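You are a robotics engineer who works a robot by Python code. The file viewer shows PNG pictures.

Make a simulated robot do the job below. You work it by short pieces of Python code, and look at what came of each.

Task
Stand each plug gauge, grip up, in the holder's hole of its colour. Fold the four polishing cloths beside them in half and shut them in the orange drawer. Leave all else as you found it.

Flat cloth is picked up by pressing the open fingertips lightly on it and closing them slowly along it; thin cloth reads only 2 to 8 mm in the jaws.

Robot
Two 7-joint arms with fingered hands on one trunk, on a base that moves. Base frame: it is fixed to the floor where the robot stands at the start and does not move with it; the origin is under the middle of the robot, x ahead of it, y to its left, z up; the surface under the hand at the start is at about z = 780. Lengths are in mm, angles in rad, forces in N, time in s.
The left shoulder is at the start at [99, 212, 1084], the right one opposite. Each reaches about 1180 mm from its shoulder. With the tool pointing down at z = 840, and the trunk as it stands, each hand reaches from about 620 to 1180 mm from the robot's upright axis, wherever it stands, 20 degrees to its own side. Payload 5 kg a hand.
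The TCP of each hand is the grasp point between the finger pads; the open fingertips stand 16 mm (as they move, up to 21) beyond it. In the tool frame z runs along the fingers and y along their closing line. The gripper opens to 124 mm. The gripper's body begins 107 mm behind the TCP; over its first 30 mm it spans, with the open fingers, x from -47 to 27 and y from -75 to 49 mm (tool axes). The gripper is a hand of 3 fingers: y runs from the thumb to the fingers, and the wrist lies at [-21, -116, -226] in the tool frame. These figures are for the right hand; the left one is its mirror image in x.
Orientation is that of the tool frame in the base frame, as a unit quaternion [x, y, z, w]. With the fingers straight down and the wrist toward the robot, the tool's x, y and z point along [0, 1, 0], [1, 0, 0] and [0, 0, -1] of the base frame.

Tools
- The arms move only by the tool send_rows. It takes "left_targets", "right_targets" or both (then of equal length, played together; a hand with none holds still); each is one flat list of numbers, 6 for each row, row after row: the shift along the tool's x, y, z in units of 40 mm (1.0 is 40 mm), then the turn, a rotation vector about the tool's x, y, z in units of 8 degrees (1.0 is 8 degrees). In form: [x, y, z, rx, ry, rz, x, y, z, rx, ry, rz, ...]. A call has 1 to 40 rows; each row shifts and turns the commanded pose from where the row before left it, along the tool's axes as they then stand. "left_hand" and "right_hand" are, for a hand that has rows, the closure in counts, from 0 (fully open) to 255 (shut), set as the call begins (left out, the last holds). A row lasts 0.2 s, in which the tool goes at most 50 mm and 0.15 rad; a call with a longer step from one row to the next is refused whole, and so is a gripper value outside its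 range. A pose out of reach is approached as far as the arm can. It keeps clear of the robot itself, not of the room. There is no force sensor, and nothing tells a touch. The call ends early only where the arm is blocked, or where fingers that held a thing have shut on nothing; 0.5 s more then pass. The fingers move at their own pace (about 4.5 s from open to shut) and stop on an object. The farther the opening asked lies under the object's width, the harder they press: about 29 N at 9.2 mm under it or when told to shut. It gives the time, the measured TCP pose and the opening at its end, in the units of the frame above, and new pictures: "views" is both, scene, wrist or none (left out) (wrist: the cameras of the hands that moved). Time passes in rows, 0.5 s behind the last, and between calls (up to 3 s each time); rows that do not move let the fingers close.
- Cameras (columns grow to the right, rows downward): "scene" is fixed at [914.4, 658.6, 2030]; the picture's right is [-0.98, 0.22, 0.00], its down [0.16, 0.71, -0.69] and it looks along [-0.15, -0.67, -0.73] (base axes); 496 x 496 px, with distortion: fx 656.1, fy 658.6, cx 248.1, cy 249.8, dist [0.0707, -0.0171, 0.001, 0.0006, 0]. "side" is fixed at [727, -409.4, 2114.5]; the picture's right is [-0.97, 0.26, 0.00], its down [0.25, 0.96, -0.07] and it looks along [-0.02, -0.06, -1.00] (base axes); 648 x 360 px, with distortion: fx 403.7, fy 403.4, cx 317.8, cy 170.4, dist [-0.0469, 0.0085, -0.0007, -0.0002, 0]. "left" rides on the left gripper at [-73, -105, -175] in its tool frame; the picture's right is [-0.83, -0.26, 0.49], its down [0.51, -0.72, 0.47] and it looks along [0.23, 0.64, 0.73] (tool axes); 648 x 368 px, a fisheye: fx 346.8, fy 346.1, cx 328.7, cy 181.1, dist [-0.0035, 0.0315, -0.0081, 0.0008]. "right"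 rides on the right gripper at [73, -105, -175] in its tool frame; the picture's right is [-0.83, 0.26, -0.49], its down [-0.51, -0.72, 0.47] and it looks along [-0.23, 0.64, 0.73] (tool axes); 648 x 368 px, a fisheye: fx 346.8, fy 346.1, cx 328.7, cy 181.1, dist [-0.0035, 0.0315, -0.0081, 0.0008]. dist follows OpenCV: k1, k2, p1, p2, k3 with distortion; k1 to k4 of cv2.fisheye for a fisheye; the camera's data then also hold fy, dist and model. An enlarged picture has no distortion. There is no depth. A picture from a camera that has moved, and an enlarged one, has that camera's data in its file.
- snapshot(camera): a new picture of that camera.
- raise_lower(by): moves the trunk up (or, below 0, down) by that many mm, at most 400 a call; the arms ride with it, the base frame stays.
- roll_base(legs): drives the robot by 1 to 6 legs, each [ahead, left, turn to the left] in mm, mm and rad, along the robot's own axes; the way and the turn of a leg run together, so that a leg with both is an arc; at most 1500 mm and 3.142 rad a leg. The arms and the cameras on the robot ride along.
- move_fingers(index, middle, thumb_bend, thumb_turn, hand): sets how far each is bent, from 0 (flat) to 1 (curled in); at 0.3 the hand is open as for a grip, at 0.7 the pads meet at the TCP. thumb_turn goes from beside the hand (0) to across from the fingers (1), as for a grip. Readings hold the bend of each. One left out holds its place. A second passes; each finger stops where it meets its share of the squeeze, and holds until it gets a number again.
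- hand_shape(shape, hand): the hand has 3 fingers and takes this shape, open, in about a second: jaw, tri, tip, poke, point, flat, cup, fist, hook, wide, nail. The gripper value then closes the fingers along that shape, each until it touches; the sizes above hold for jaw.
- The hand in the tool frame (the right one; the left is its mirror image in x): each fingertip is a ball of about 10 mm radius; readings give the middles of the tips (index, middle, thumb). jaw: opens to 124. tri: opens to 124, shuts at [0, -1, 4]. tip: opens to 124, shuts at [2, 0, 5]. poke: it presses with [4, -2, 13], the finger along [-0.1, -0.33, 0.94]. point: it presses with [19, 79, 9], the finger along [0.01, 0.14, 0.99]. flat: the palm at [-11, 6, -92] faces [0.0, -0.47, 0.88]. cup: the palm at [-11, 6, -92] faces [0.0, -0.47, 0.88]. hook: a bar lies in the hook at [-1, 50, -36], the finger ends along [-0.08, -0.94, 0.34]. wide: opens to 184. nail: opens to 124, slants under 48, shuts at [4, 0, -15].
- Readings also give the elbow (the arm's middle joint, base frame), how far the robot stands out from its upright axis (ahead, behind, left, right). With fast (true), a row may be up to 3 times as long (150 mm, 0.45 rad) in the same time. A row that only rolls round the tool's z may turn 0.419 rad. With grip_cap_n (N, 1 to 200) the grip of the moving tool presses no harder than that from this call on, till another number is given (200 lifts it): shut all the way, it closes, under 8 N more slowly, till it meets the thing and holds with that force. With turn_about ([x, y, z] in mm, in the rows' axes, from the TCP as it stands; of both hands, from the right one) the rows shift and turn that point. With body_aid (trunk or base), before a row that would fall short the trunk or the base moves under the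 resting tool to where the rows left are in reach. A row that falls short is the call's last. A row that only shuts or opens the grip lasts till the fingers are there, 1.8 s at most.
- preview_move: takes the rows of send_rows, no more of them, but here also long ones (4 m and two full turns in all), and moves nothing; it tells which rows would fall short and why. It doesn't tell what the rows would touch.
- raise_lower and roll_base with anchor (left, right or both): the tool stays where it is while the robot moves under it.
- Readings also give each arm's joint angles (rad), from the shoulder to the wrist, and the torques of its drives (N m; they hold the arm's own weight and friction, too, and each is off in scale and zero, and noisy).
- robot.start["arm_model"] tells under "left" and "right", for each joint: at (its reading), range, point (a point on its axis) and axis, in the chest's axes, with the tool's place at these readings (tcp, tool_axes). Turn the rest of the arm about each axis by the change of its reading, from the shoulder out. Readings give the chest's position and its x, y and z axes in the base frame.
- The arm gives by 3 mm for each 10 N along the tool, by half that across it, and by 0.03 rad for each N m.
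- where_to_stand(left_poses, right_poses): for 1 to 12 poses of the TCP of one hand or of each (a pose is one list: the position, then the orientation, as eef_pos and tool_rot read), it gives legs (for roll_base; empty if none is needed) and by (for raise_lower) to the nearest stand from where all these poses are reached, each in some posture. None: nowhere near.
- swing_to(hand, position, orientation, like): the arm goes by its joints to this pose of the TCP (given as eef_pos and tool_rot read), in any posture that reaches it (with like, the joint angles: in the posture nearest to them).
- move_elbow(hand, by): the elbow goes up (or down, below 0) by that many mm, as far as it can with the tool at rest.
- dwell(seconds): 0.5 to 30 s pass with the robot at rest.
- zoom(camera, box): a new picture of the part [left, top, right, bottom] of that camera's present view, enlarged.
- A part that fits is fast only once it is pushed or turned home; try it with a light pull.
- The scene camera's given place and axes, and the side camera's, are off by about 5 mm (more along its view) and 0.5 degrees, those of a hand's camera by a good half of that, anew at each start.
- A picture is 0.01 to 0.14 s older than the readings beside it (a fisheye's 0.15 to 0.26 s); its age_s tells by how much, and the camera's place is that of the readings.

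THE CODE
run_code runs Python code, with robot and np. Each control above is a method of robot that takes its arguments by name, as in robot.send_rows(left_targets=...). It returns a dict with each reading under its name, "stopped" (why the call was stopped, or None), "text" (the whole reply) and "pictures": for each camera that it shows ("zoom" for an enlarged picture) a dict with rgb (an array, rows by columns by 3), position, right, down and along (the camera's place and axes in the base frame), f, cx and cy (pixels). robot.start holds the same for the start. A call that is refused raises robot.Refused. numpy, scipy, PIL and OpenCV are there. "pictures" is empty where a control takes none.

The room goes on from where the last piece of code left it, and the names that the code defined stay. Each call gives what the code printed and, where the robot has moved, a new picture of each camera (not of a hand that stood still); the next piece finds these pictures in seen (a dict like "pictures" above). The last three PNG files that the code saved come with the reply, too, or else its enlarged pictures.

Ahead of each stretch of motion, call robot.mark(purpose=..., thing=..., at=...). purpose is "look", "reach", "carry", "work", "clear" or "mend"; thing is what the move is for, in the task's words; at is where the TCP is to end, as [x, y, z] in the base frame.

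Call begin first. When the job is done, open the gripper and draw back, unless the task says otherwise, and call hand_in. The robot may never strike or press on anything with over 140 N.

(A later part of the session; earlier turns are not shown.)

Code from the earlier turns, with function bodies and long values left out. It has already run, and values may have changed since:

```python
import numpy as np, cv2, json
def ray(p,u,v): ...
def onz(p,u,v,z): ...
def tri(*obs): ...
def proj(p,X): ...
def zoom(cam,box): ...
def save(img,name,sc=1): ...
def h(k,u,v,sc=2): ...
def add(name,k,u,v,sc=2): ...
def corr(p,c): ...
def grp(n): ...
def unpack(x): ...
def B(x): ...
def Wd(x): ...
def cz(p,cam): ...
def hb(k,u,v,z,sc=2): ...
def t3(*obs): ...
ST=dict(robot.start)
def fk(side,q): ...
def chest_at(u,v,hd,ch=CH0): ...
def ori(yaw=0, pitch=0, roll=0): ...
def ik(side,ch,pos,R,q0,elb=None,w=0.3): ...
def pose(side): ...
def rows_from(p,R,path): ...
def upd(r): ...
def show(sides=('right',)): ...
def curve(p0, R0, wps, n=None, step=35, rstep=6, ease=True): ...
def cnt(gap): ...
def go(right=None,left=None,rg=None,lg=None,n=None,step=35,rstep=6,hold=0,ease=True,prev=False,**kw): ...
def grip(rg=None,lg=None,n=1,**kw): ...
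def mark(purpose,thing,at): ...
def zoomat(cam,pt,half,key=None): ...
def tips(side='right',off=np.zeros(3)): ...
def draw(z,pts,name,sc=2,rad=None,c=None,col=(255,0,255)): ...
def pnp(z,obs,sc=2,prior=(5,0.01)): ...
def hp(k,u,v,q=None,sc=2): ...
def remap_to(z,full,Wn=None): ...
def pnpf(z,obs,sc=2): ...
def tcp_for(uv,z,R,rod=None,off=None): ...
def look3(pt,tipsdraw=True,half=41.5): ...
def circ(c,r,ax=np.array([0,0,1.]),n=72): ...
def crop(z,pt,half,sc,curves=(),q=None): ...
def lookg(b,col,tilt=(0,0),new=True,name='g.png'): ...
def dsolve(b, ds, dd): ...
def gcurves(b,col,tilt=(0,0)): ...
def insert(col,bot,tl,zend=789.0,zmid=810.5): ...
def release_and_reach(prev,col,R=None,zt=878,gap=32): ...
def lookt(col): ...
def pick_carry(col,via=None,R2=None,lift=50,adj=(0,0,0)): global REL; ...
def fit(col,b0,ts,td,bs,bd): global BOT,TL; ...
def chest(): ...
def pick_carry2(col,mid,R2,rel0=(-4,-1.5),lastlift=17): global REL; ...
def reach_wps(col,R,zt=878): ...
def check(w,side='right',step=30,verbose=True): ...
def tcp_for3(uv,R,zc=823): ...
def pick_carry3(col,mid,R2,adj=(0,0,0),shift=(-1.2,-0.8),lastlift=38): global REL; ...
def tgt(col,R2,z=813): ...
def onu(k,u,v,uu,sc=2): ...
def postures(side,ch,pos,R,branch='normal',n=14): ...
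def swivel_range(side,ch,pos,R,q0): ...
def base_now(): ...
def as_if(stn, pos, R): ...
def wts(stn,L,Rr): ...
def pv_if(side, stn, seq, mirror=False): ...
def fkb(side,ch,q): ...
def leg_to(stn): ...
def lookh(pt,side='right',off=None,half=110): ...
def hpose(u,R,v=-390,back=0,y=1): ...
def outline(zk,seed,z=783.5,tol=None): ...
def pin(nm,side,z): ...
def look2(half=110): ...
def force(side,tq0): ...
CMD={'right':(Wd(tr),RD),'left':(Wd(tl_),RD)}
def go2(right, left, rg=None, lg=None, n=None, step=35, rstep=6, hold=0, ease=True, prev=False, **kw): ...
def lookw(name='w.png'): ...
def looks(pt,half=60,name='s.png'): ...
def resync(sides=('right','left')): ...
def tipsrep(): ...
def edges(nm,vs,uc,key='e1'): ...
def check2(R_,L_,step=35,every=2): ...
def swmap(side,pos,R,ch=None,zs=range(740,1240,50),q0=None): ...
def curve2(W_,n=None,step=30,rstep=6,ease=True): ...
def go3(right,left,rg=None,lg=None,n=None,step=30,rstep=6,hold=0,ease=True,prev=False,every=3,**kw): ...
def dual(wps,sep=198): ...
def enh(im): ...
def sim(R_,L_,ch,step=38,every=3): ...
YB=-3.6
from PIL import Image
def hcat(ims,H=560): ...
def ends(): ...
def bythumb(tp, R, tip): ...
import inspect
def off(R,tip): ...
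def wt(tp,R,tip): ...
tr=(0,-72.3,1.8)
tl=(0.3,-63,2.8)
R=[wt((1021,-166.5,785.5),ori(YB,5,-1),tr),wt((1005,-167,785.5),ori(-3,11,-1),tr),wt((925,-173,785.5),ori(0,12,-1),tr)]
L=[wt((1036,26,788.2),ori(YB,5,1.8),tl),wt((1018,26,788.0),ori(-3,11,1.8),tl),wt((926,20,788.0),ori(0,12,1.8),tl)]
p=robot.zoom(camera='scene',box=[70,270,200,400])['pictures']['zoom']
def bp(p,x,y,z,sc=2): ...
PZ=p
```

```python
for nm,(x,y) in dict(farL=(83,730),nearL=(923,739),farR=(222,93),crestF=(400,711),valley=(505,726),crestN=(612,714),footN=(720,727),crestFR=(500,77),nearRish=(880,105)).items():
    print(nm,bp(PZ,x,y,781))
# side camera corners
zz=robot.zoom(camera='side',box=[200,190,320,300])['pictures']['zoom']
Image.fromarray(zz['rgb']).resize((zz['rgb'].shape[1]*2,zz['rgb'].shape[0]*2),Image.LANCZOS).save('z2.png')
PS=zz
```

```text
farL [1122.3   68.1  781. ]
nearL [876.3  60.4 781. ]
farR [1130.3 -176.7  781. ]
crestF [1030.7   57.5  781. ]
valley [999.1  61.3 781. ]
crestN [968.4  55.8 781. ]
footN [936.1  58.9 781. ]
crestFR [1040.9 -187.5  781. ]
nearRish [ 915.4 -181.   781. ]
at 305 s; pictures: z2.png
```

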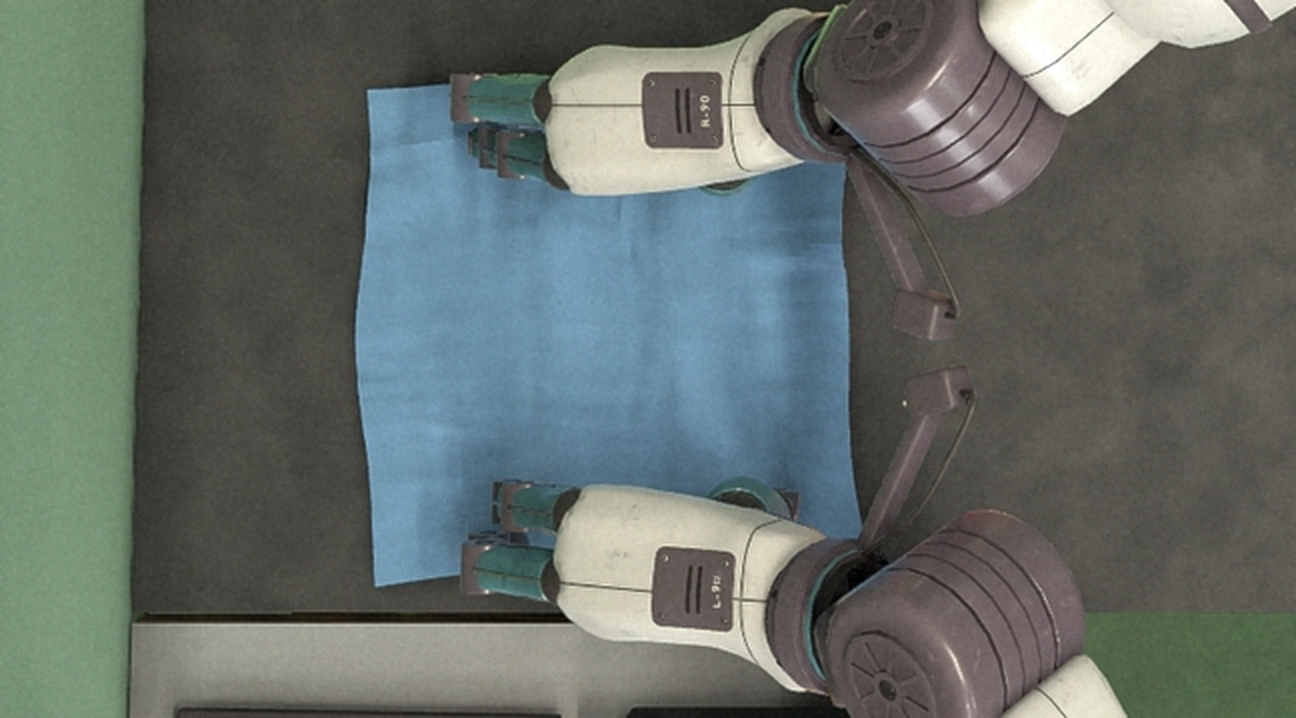

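```python
print(bp(PS,368,90,781),bp(PS,375,585,781),bp(PS,448,85,781),bp(PS,462,579,781))
YB=1.8
br=(1021.5,-167.5); bl=(1014.0,23.5)
R=[(np.array([999,-172,809.]),ori(0.3,10,-1)),(np.array([1018,-168,800.]),ori(YB,1.5,-1.2)),(np.array([*br,797.5]),ori(YB,0.2,-1.4))]
L=[(np.array([991,20,810.]),ori(0.3,10,1.8)),(np.array([1011,23,801.]),ori(YB,1.5,1.8)),(np.array([*bl,798.5]),ori(YB,0.2,1.8))]
mark('reach','blue polishing cloth',(*br,791))
r=go3(R,L,rg=cnt(70),lg=cnt(70),n=9)
show(['right','left']); tipsrep()
lookw()
```

```text
[1142.8 -184.   781. ] [1134.2   64.5  781. ] [1102.  -186.7  781. ] [1090.4   61.3  781. ]
right meas-cmd [ 0.3  0.4 -2.7]
left meas-cmd [ 1.4 -0.5 -2.8]
right bench [1021.8 -167.1  794.8] ypr [ 2.2 -1.4 -0.1] gap 71.2 elbow [ 515. -390. 1066.] q [1.81, 0.126, -1.428, 0.956, 0.883, -0.958, 0.648] tips [[8.6, 43.9, 4.5], [-16.1, 43.8, 5.1], [0.1, -46.7, 4.3]]
left bench [1015.4   23.   795.7] ypr [ 1.8  1.5 -0. ] gap 70.1 elbow [ 601.  362. 1049.] q [1.663, 0.745, -1.258, 1.429, 0.693, -1.194, 1.051] tips [[-7.7, 43.1, 5.9], [14.8, 44.9, 5.2], [-0.2, -46.1, 3.9]]
t 307.3 base [49.5, -34.2, -0.526] chest [103.9, -64.5, 1207.2]
   right z 794.8 gap 71.2 [(43.9, 4.5), (43.8, 5.1), (-46.7, 4.3)]
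   left z 795.7 gap 70.1 [(43.1, 5.9), (44.9, 5.2), (-46.1, 3.9)]
at 307 s; pictures: scene, right, left, side, w.png
```

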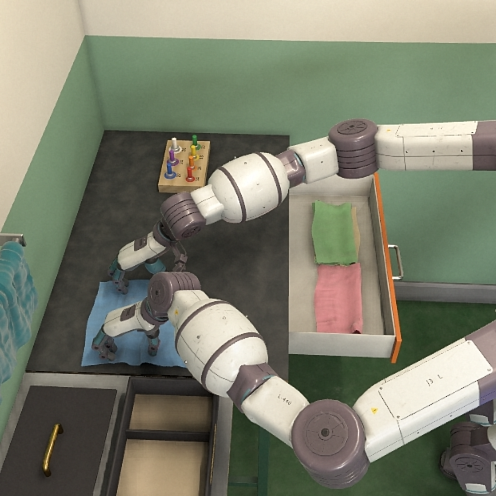

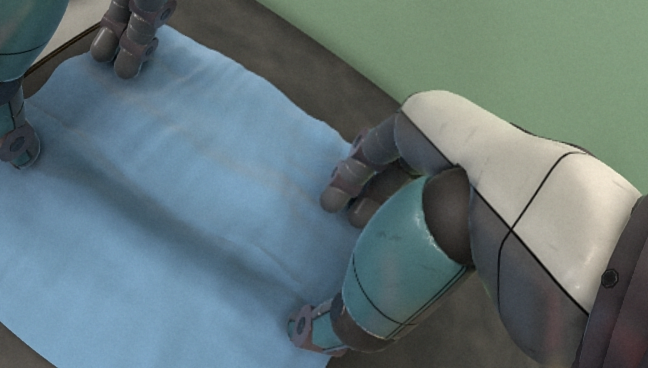

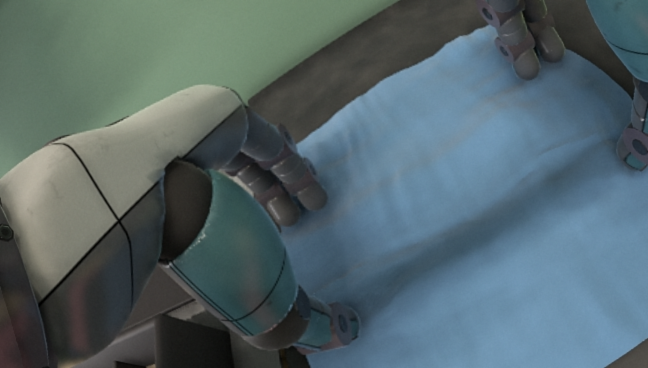

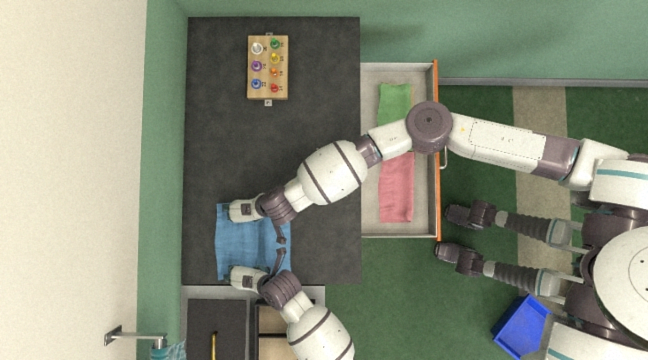

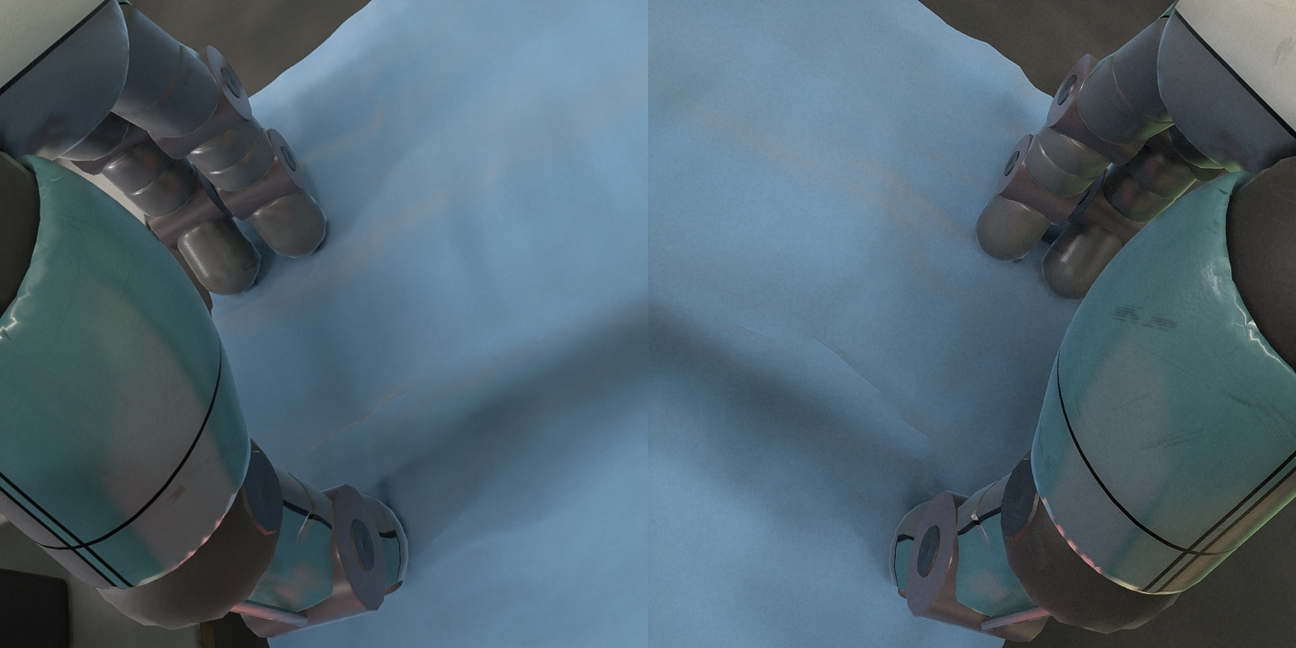

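```python
resync()
edges('blue',[-180,-120,-90,-60,0,40],1010)
p=robot.zoom(camera='scene',box=[70,270,200,400])['pictures']['zoom']; PZ=p
Image.fromarray(p['rgb']).resize((992,992),Image.LANCZOS).save('z.png')
```

```text
v, near, far, mid
[[-180.  1115.  1132.  1123.5]
 [-120.   892.  1132.5 1012.2]
 [ -90.   890.  1135.5 1012.8]
 [ -60.   890.  1136.5 1013.2]
 [   0.   891.  1129.  1010. ]
 [  40.  1108.5 1126.  1117.2]]
at 307 s; pictures: e.png, z.png
```

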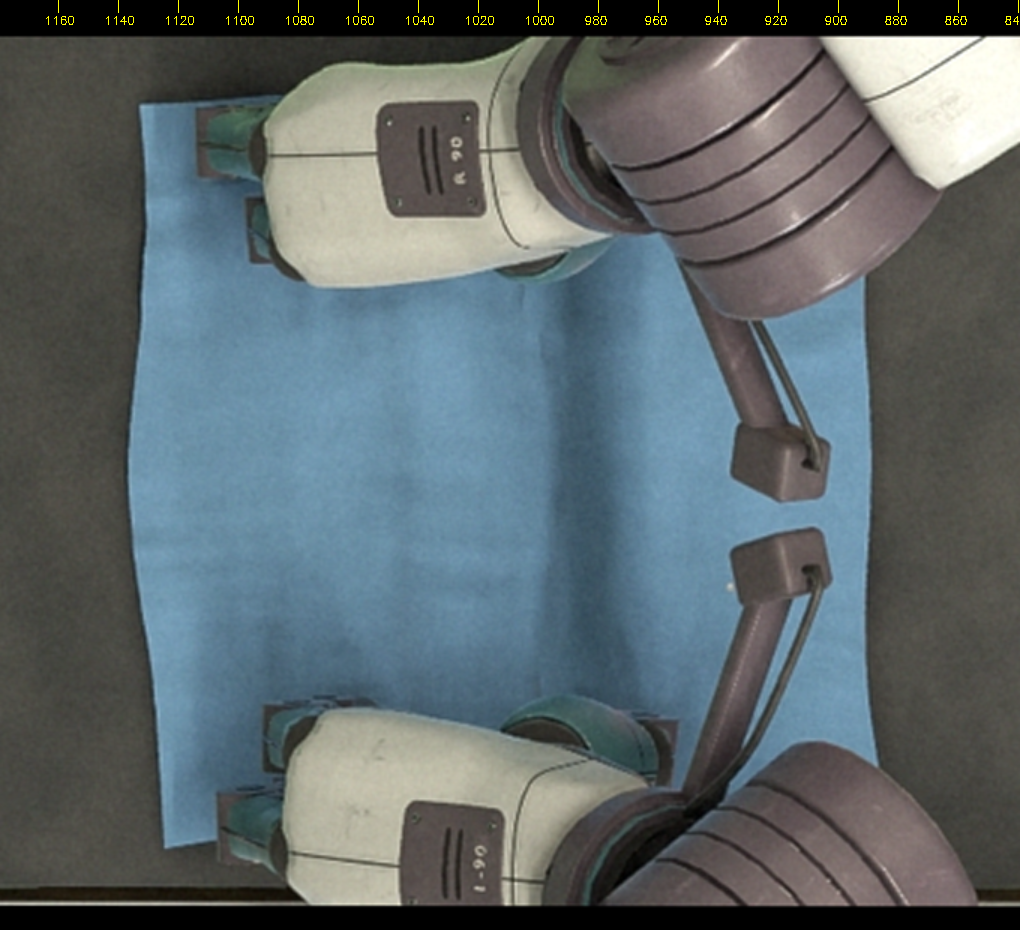

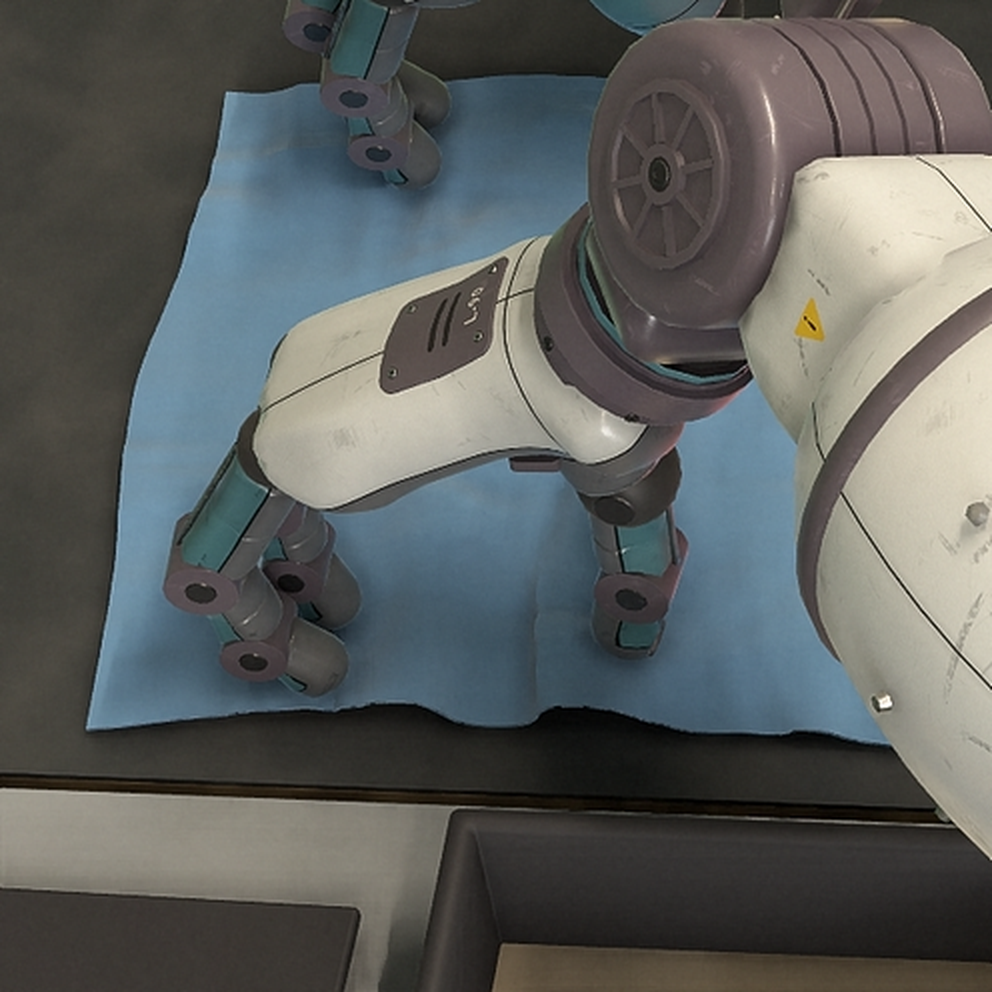

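```python
R=[(np.array([1022.5,-167.1,791.6]),ori(YB,0.1,-1.4))]
L=[(np.array([1016.5,23.0,792.4]),ori(YB,0.1,1.5))]
r=go3(R,L,n=2)
show(['right','left']); tipsrep()
```

```text
right meas-cmd [ 0.2 -0.6  2.8]
left meas-cmd [-0.7  0.3  1.6]
right bench [1022.7 -167.7  794.4] ypr [ 1.7 -1.4  0.3] gap 71.0 elbow [ 515. -389. 1065.] q [1.808, 0.124, -1.428, 0.955, 0.873, -0.956, 0.66] tips [[8.6, 43.9, 4.5], [-16.1, 43.8, 5.1], [0.1, -46.7, 4.3]]
left bench [1015.8   23.3  794. ] ypr [1.8 1.4 0.1] gap 70.3 elbow [ 601.  361. 1048.] q [1.66, 0.744, -1.258, 1.426, 0.689, -1.189, 1.052] tips [[-7.7, 43.1, 5.9], [14.8, 44.9, 5.2], [-0.2, -46.1, 3.9]]
t 308.1 base [49.5, -34.2, -0.526] chest [103.0, -64.1, 1207.4]
   right z 794.4 gap 71.0 [(43.9, 4.5), (43.8, 5.1), (-46.7, 4.3)]
   left z 794.0 gap 70.3 [(43.1, 5.9), (44.9, 5.2), (-46.1, 3.9)]
at 308 s; pictures: scene, side
```

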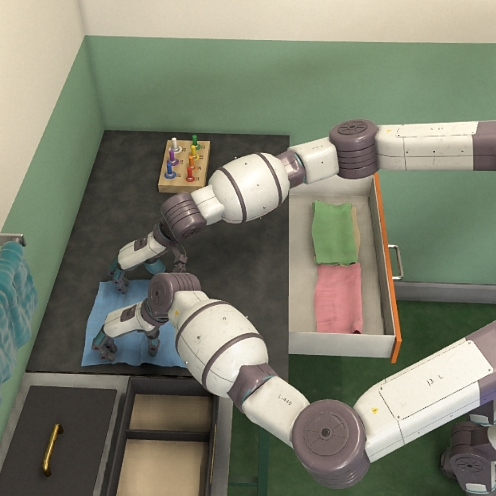

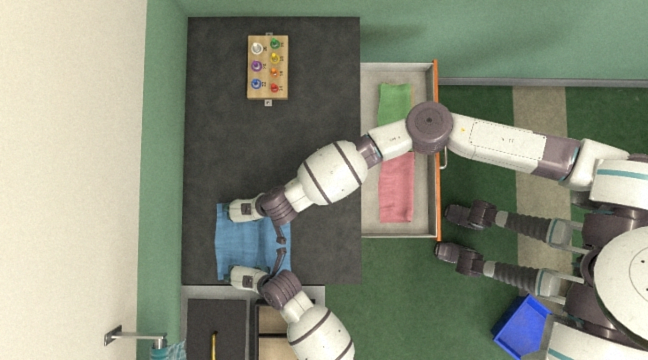

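```python
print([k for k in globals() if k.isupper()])
print(list(ST.keys()) if isinstance(ST,dict) else type(ST))
s=robot.snapshot(camera='right'); print(list(s.keys()))
lookw()
import dis
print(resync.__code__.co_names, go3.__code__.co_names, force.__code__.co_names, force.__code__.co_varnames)
```

```text
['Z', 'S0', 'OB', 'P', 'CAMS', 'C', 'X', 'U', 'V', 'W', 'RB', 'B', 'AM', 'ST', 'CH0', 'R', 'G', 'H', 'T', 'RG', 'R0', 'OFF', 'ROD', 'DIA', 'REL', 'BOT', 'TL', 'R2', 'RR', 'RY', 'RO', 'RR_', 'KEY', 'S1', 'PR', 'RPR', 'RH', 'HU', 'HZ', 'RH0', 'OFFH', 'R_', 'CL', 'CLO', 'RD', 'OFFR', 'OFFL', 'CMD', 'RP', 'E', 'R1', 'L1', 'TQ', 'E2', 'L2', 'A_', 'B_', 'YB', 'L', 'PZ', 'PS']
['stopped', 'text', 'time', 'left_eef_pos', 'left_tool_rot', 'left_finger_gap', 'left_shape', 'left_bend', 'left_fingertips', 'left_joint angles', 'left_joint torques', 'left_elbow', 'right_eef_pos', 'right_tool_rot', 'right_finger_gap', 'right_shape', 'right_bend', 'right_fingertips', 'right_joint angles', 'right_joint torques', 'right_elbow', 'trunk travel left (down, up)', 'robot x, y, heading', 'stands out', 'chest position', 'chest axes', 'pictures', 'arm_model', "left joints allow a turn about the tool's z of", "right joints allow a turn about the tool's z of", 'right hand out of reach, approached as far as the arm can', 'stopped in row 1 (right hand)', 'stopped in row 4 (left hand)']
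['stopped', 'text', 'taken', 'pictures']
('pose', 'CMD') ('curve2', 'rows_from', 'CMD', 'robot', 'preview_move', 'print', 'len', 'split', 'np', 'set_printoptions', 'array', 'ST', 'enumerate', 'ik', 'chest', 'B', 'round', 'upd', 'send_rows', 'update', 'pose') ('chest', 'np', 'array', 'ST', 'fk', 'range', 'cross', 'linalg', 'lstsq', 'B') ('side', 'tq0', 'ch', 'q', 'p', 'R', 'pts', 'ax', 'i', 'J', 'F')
at 308 s; pictures: w.png
```

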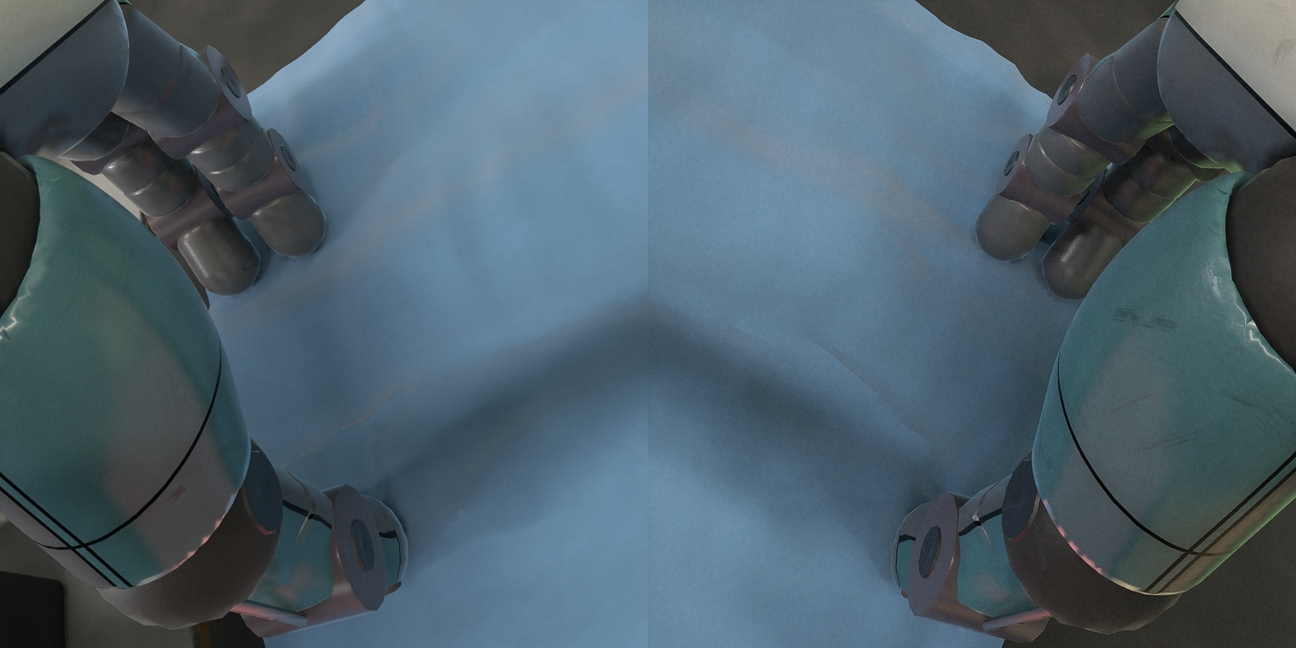

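```python
TQ={s:np.array(ST[s+'_joint torques']) for s in ('right','left')}
R=[(np.array([1022.5,-167.1,790.0]),ori(YB,0.1,-1.4))]
L=[(np.array([1016.5,23.0,791.2]),ori(YB,0.1,1.5))]
r=go3(R,L,n=1,hold=1)
show(['right','left'])
for s in ('right','left'): print(force(s,TQ[s]))
```

```text
right meas-cmd [ 0.3 -0.7  4.2]
left meas-cmd [-0.9 -0.1  2. ]
right bench [1022.8 -167.8  794.2] ypr [ 1.8 -1.4  0.3] gap 70.5 elbow [ 516. -388. 1065.] q [1.808, 0.122, -1.426, 0.949, 0.874, -0.955, 0.654] tips [[8.6, 43.9, 4.5], [-16.1, 43.8, 5.1], [0.1, -46.7, 4.3]]
left bench [1015.6   22.9  793.2] ypr [1.8 1.9 0.3] gap 68.8 elbow [ 601.  360. 1047.] q [1.66, 0.742, -1.26, 1.424, 0.682, -1.192, 1.051] tips [[-8.1, 45.5, 4.3], [16.0, 44.9, 5.6], [-0.2, -46.0, 3.1]]
t 309.0 base [49.5, -34.2, -0.528] chest [102.2, -64.1, 1207.3]
[-2.1  0.1  2.7]
[-1.7  0.6  3.7]
at 309 s; pictures: scene, side
```

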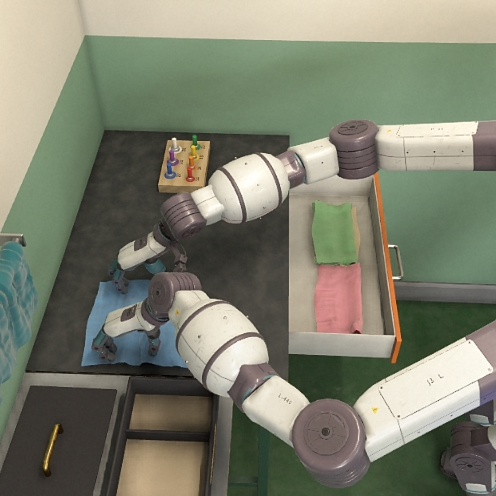

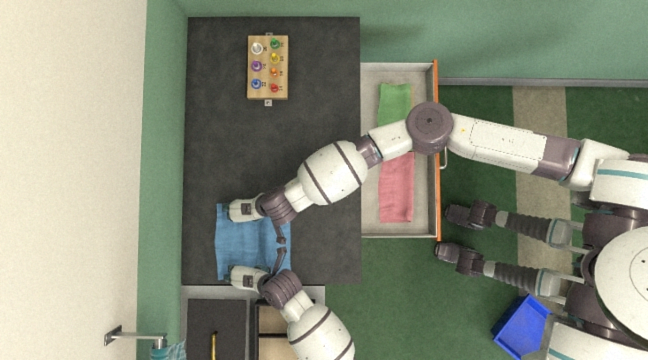

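```python
mark('work','blue polishing cloth',(1011,-167,793))
R=[(np.array([1022.0,-167.1,792.9]),ori(YB,0.2,-1.4)),(np.array([1011.5,-167.5,792.9]),ori(YB,0.2,-1.4))]
L=[(np.array([1016.0,23.0,792.3]),ori(YB,0.2,1.6)),(np.array([1005.5,22.7,792.3]),ori(YB,0.2,1.6))]
r=go3(R[:1],L[:1],n=1)
r=go3(R[1:],L[1:],rg=cnt(46),lg=cnt(46),n=5,ease=False,hold=1)
show(['right','left']); tipsrep()
lookw()
p=robot.zoom(camera='scene',box=[70,270,200,400])['pictures']['zoom']; PZ=p
Image.fromarray(p['rgb']).resize((992,992),Image.LANCZOS).save('z.png')
```

```text
right meas-cmd [-0.1 -1.   1.4]
left meas-cmd [-0.8 -0.1  1.2]
right meas-cmd [ 0.6 -0.9  0.9]
left meas-cmd [-0.8  0.5  0.8]
right bench [1012.1 -168.4  793.8] ypr [ 1.7 -1.4  0.7] gap 23.7 elbow [ 509. -402. 1062.] q [1.799, 0.152, -1.428, 1.016, 0.848, -0.97, 0.695] tips [[9.2, 17.7, 4.0], [-16.4, 21.4, 4.3], [0.8, -18.7, 2.0]]
left bench [1004.7   23.2  793.1] ypr [1.8 1.9 0.4] gap 25.0 elbow [ 597.  367. 1046.] q [1.651, 0.756, -1.258, 1.464, 0.674, -1.208, 1.072] tips [[-8.2, 19.8, 3.8], [15.2, 20.9, 5.2], [0.3, -17.5, 2.4]]
t 311.4 base [49.5, -34.2, -0.526] chest [103.2, -64.2, 1207.1]
   right z 793.8 gap 23.7 [(17.7, 4.0), (21.4, 4.3), (-18.7, 2.0)]
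   left z 793.1 gap 25.0 [(19.8, 3.8), (20.9, 5.2), (-17.5, 2.4)]
at 311 s; pictures: scene, right, left, side, w.png, z.png
```

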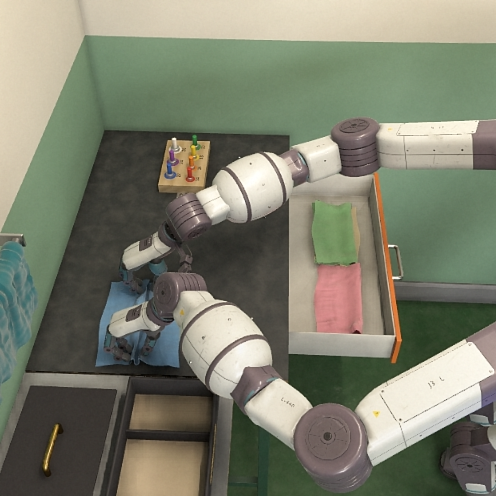

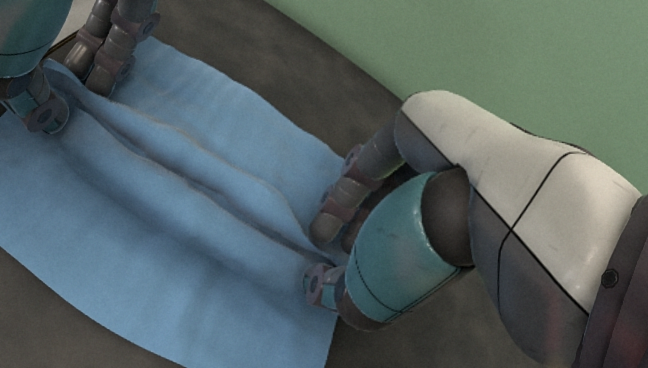

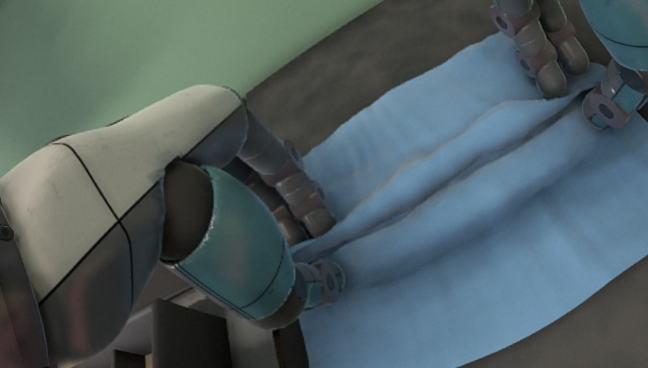

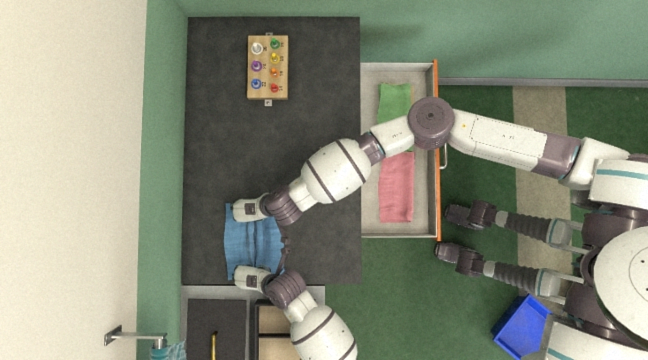

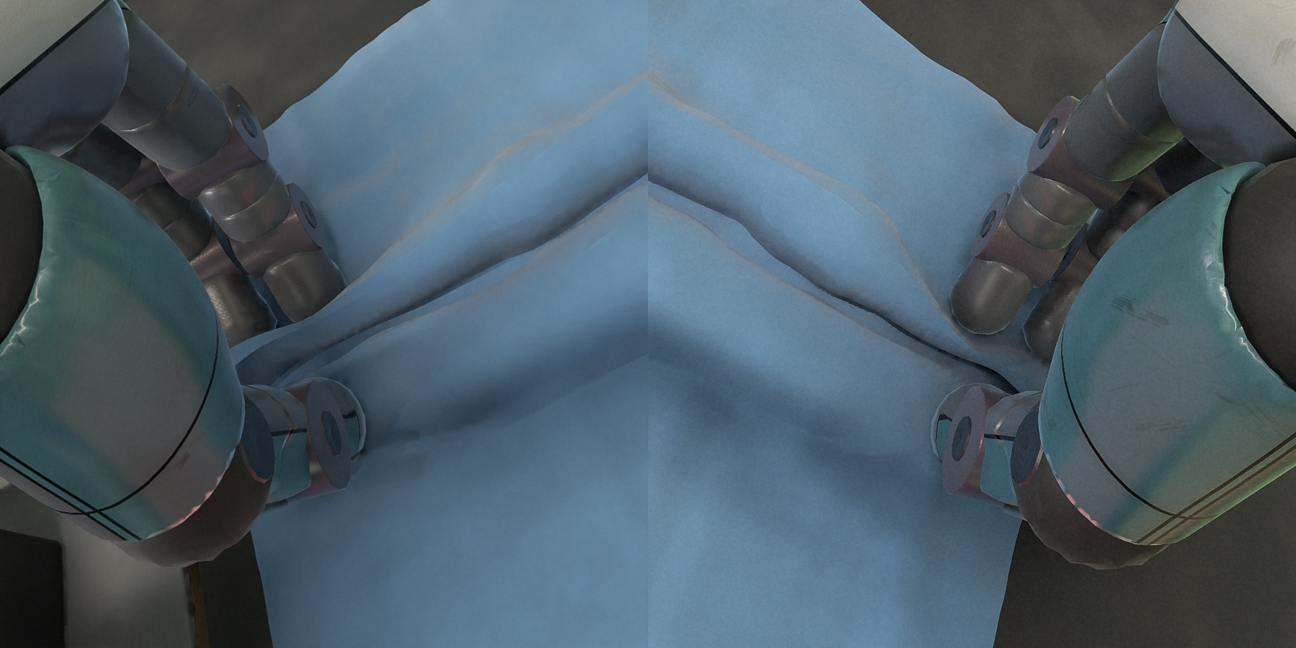

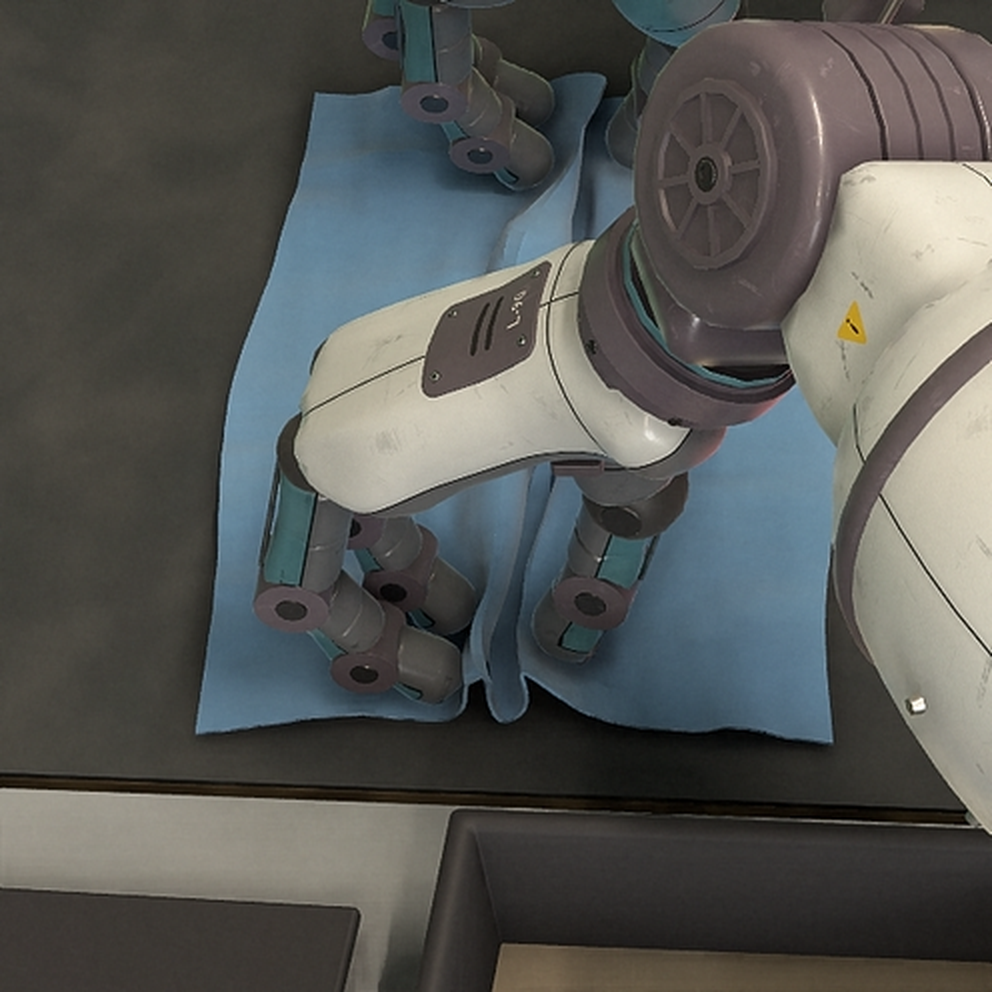

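```python
edges('blue',[-180,-120,-90,-60,0,40],1010)
for s in ('right','left'):
    print(s,[ (np.round(j['range'],2).tolist()) for j in robot.start['arm_model'][s]['joints']] if 'joints' in robot.start['arm_model'][s] else robot.start['arm_model'][s])
print(ST['trunk travel left (down, up)'], ST['stands out'])
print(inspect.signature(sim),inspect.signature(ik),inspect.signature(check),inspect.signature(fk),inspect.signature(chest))
```

```text
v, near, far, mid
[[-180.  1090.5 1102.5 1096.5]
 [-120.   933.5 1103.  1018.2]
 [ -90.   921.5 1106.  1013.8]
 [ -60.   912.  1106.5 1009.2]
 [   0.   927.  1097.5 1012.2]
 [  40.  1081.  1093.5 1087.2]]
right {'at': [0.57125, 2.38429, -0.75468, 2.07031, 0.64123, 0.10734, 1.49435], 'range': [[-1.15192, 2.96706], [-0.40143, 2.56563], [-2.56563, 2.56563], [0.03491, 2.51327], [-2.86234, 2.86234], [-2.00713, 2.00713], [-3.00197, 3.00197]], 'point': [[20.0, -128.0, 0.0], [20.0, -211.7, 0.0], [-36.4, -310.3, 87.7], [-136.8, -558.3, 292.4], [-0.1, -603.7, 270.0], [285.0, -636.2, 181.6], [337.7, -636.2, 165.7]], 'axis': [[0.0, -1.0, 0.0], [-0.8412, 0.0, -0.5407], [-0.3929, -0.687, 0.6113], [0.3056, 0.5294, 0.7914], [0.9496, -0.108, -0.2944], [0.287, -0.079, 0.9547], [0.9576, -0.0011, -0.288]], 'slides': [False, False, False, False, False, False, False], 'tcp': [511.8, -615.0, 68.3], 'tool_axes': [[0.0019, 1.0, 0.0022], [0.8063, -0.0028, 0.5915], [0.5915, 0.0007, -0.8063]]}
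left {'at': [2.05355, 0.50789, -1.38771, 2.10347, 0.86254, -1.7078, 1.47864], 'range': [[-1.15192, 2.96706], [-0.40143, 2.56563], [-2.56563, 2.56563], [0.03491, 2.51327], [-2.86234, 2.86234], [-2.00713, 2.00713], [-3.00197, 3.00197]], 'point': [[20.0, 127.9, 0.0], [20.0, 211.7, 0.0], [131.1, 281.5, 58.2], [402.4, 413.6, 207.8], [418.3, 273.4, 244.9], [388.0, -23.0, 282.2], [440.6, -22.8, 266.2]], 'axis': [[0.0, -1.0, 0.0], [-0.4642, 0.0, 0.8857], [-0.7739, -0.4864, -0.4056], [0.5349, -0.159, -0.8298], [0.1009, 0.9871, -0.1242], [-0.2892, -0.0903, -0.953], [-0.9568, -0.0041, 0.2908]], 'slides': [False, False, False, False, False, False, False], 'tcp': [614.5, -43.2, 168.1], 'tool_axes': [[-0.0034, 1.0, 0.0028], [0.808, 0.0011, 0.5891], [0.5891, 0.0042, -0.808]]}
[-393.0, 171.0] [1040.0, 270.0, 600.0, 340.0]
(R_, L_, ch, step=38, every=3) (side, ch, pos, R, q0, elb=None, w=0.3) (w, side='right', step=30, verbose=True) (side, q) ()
at 311 s; pictures: e.png
```

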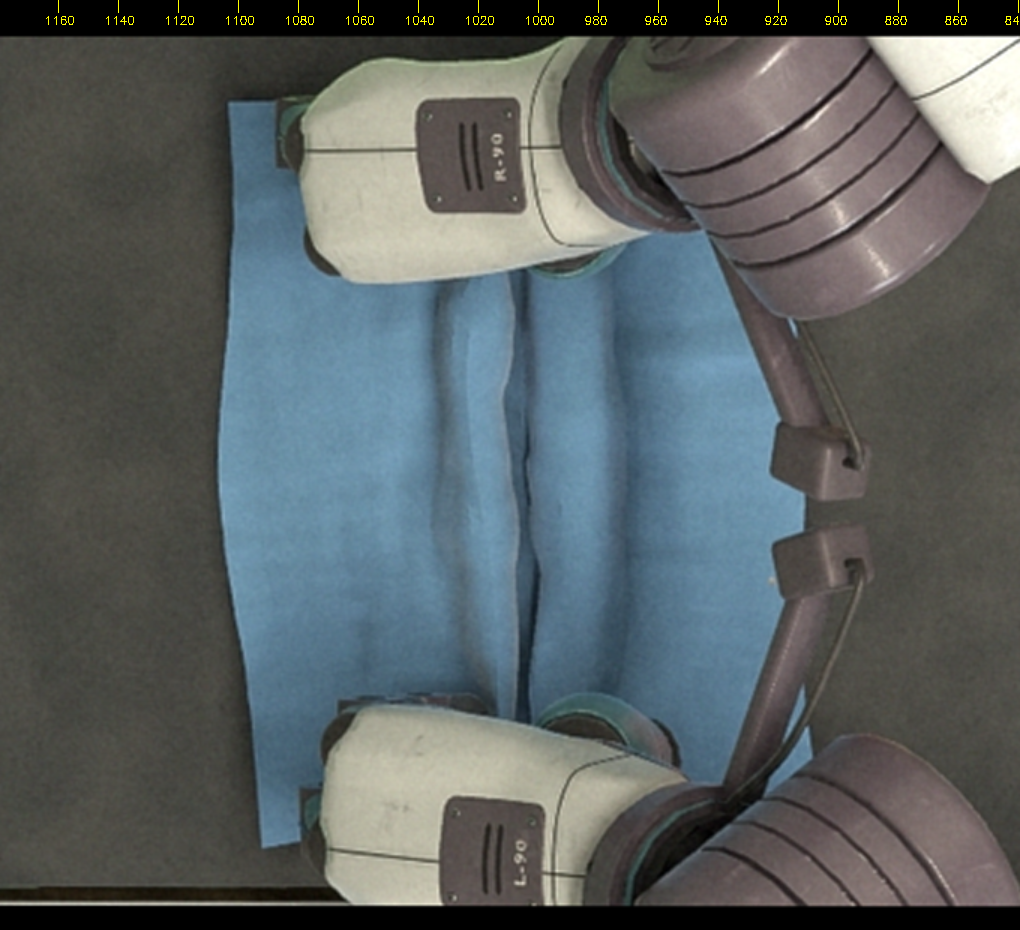

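```python
show(['right','left'])
print({s:np.round(B(CMD[s][0]),1) for s in CMD})
tr=(0,-58.5,3.0); tl=(0,-58.5,3.0)
def thumbs(mu,mv,th,zr,zl,pitch=12,sep=191):
    t=np.radians(th); n=np.array([-np.sin(t),np.cos(t)])*sep/2
    return wt((mu-n[0],mv-n[1],zr),ori(th,pitch,-1),tr), wt((mu+n[0],mv+n[1],zl),ori(th,pitch,1.5),tl)
def pair(cu,cv,th,zr,zl,pitch=0.2,sep=191,rr=-1.4,rl=1.7):
    t=np.radians(th); n=np.array([-np.sin(t),np.cos(t)])*sep/2
    return (np.array([cu-n[0],cv-n[1],zr]),ori(th,pitch,rr)),(np.array([cu+n[0],cv+n[1],zl]),ori(th,pitch,rl))
W1=[thumbs(947,-70,1.8,795,795)]
W2=[thumbs(947,-70,1.8,788,788),thumbs(890,-76,3,788,788),thumbs(850,-120,15,788,788),thumbs(818,-172,30,788,788),thumbs(795,-225,45,788,788)]
W3=[pair(850,-170,35,825,825,8),pair(857,-163,0,825,825,0),pair(857,-163,-30,820,820,0),pair(857,-163,-45,800,800,0)]
W4=[pair(850,-170,-45,890,890,0),pair(780,-200,-25,895,895,0),pair(660,-240,-5,885,885,5)]
Wall=W1+W2+W3+W4
sim([w[0] for w in Wall],[w[1] for w in Wall],chest(),every=3)
```

```text
right bench [1012.1 -168.4  793.8] ypr [ 1.7 -1.4  0.7] gap 23.7 elbow [ 509. -402. 1062.] q [1.799, 0.152, -1.428, 1.016, 0.848, -0.97, 0.695] tips [[9.2, 17.7, 4.0], [-16.4, 21.4, 4.3], [0.8, -18.7, 2.0]]
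left bench [1004.7   23.2  793.1] ypr [1.8 1.9 0.4] gap 25.0 elbow [ 597.  367. 1046.] q [1.651, 0.756, -1.258, 1.464, 0.674, -1.208, 1.072] tips [[-8.2, 19.8, 3.8], [15.2, 20.9, 5.2], [0.3, -17.5, 2.4]]
t 311.4 base [49.5, -34.2, -0.526] chest [103.2, -64.2, 1207.1]
{'right': array([1011.5, -167.5,  792.9]), 'left': array([1005.5,   22.7,  792.3])}
r 0 [1010. -166.  799.] [ 1.8   0.17 -1.43  1.05  0.82 -0.97  0.72] 0.0 [ 507. -409. 1062.]
r 3 [1007. -164.  810.] [ 1.77  0.23 -1.43  1.19  0.66 -0.92  0.86] 0.0 [ 492. -435. 1051.]
r 6 [ 964. -166.  803.] [ 1.73  0.33 -1.43  1.38  0.55 -0.94  0.96] 0.0 [ 465. -474. 1035.]
r 9 [ 929. -197.  803.] [ 1.75  0.46 -1.47  1.48  0.72 -0.77  0.73] 0.0 [ 433. -529. 1049.]
r 12 [ 912. -231.  803.] [ 1.8   0.54 -1.53  1.43  1.22 -0.57  0.13] 0.0 [ 415. -561. 1072.]
r 15 [ 903. -251.  813.] [ 1.78  0.56 -1.46  1.39  1.47 -0.65 -0.23] 0.0 [ 408. -567. 1069.]
r 18 [ 897. -251.  825.] [ 1.81  0.56 -1.48  1.5   1.08 -0.79  0.37] 0.0 [ 412. -567. 1081.]
r 21 [ 868. -258.  825.] [ 1.8   0.57 -1.47  1.61  0.85 -1.02  0.8 ] 0.0 [ 408. -570. 1078.]
r 24 [ 840. -256.  824.] [ 1.78  0.55 -1.46  1.7   0.71 -1.27  1.15] 0.0 [ 411. -564. 1070.]
r 27 [ 811. -247.  820.] [ 1.76  0.51 -1.45  1.75  0.62 -1.53  1.47] 0.0 [ 421. -547. 1055.]
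r 30 [ 789. -231.  802.] [ 1.71  0.44 -1.44  1.75  0.59 -1.74  1.73] 0.0 [ 435. -518. 1032.]
r 33 [ 777. -245.  892.] [ 1.8   0.5  -1.38  1.86  0.68 -1.79  1.63] 0.0 [ 429. -546. 1075.]
r 36 [ 739. -287.  895.] [ 1.79  0.69 -1.38  2.01  0.71 -1.6   1.4 ] 0.0 [ 367. -610. 1086.]
r 39 [ 701. -312.  892.] [ 1.77  0.83 -1.39  2.13  0.69 -1.45  1.28] 0.0 [ 310. -650. 1092.]
r 42 [ 668. -329.  888.] [ 1.75  0.95 -1.4   2.22  0.67 -1.33  1.19] 0.0 [ 262. -675. 1097.]
r 44 [ 652. -335.  885.] [ 1.74  1.   -1.4   2.26  0.67 -1.27  1.15] 0.0 [ 239. -685. 1100.]
l 0 [1004.   24.  799.] [ 1.65  0.77 -1.26  1.49  0.65 -1.2   1.09] 0.0 [ 595.  372. 1047.]
l 3 [1001.   27.  810.] [ 1.62  0.81 -1.26  1.59  0.5  -1.18  1.19] 0.0 [ 583.  390. 1044.]
l 6 [958.  24. 803.] [ 1.57  0.85 -1.27  1.73  0.39 -1.24  1.3 ] 0.0 [ 568.  410. 1035.]
l 9 [880. -14. 803.] [ 1.53  0.77 -1.27  1.88  0.31 -1.6   1.54] 0.0 [ 575.  379. 1010.]
l 12 [810. -71. 803.] [ 1.58  0.59 -1.36  1.88  0.34 -1.99  1.86] 0.0 [605. 296. 997.]
l 15 [ 777. -108.  813.] [ 1.98  0.48 -1.83  1.85  0.83 -1.93  2.34] 0.0 [ 660.  230. 1138.]
l 18 [818. -79. 825.] [ 2.05  0.63 -1.85  1.89  0.77 -1.64  2.03] 0.0 [ 648.  300. 1167.]
l 21 [846. -68. 825.] [ 2.08  0.72 -1.87  1.88  0.77 -1.36  1.72] 0.0 [ 633.  344. 1180.]
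l 24 [875. -70. 824.] [ 2.1   0.77 -1.89  1.81  0.82 -1.08  1.39] 0.0 [ 625.  365. 1186.]
l 27 [903. -79. 820.] [ 2.11  0.77 -1.91  1.7   0.95 -0.83  1.01] 0.0 [ 624.  366. 1190.]
l 30 [924. -96. 802.] [ 2.1   0.73 -1.94  1.56  1.21 -0.62  0.54] 0.0 [ 633.  347. 1185.]
l 33 [ 906. -105.  892.] [ 2.22  0.76 -1.9   1.68  1.2  -0.77  0.68] 0.0 [ 626.  360. 1229.]
l 36 [ 819. -114.  895.] [ 2.21  0.77 -1.88  1.95  0.93 -1.06  1.23] 0.0 [ 623.  367. 1228.]
l 39 [ 749. -126.  892.] [ 2.19  0.73 -1.87  2.12  0.79 -1.3   1.57] 0.0 [ 631.  349. 1221.]
l 42 [ 694. -139.  888.] [ 2.16  0.66 -1.87  2.23  0.74 -1.5   1.8 ] 0.0 [ 644.  317. 1212.]
l 44 [ 668. -145.  885.] [ 2.14  0.62 -1.87  2.26  0.73 -1.59  1.9 ] 0.0 [ 650.  296. 1206.]
at 311 s; pictures: none, as the robot has not moved
```

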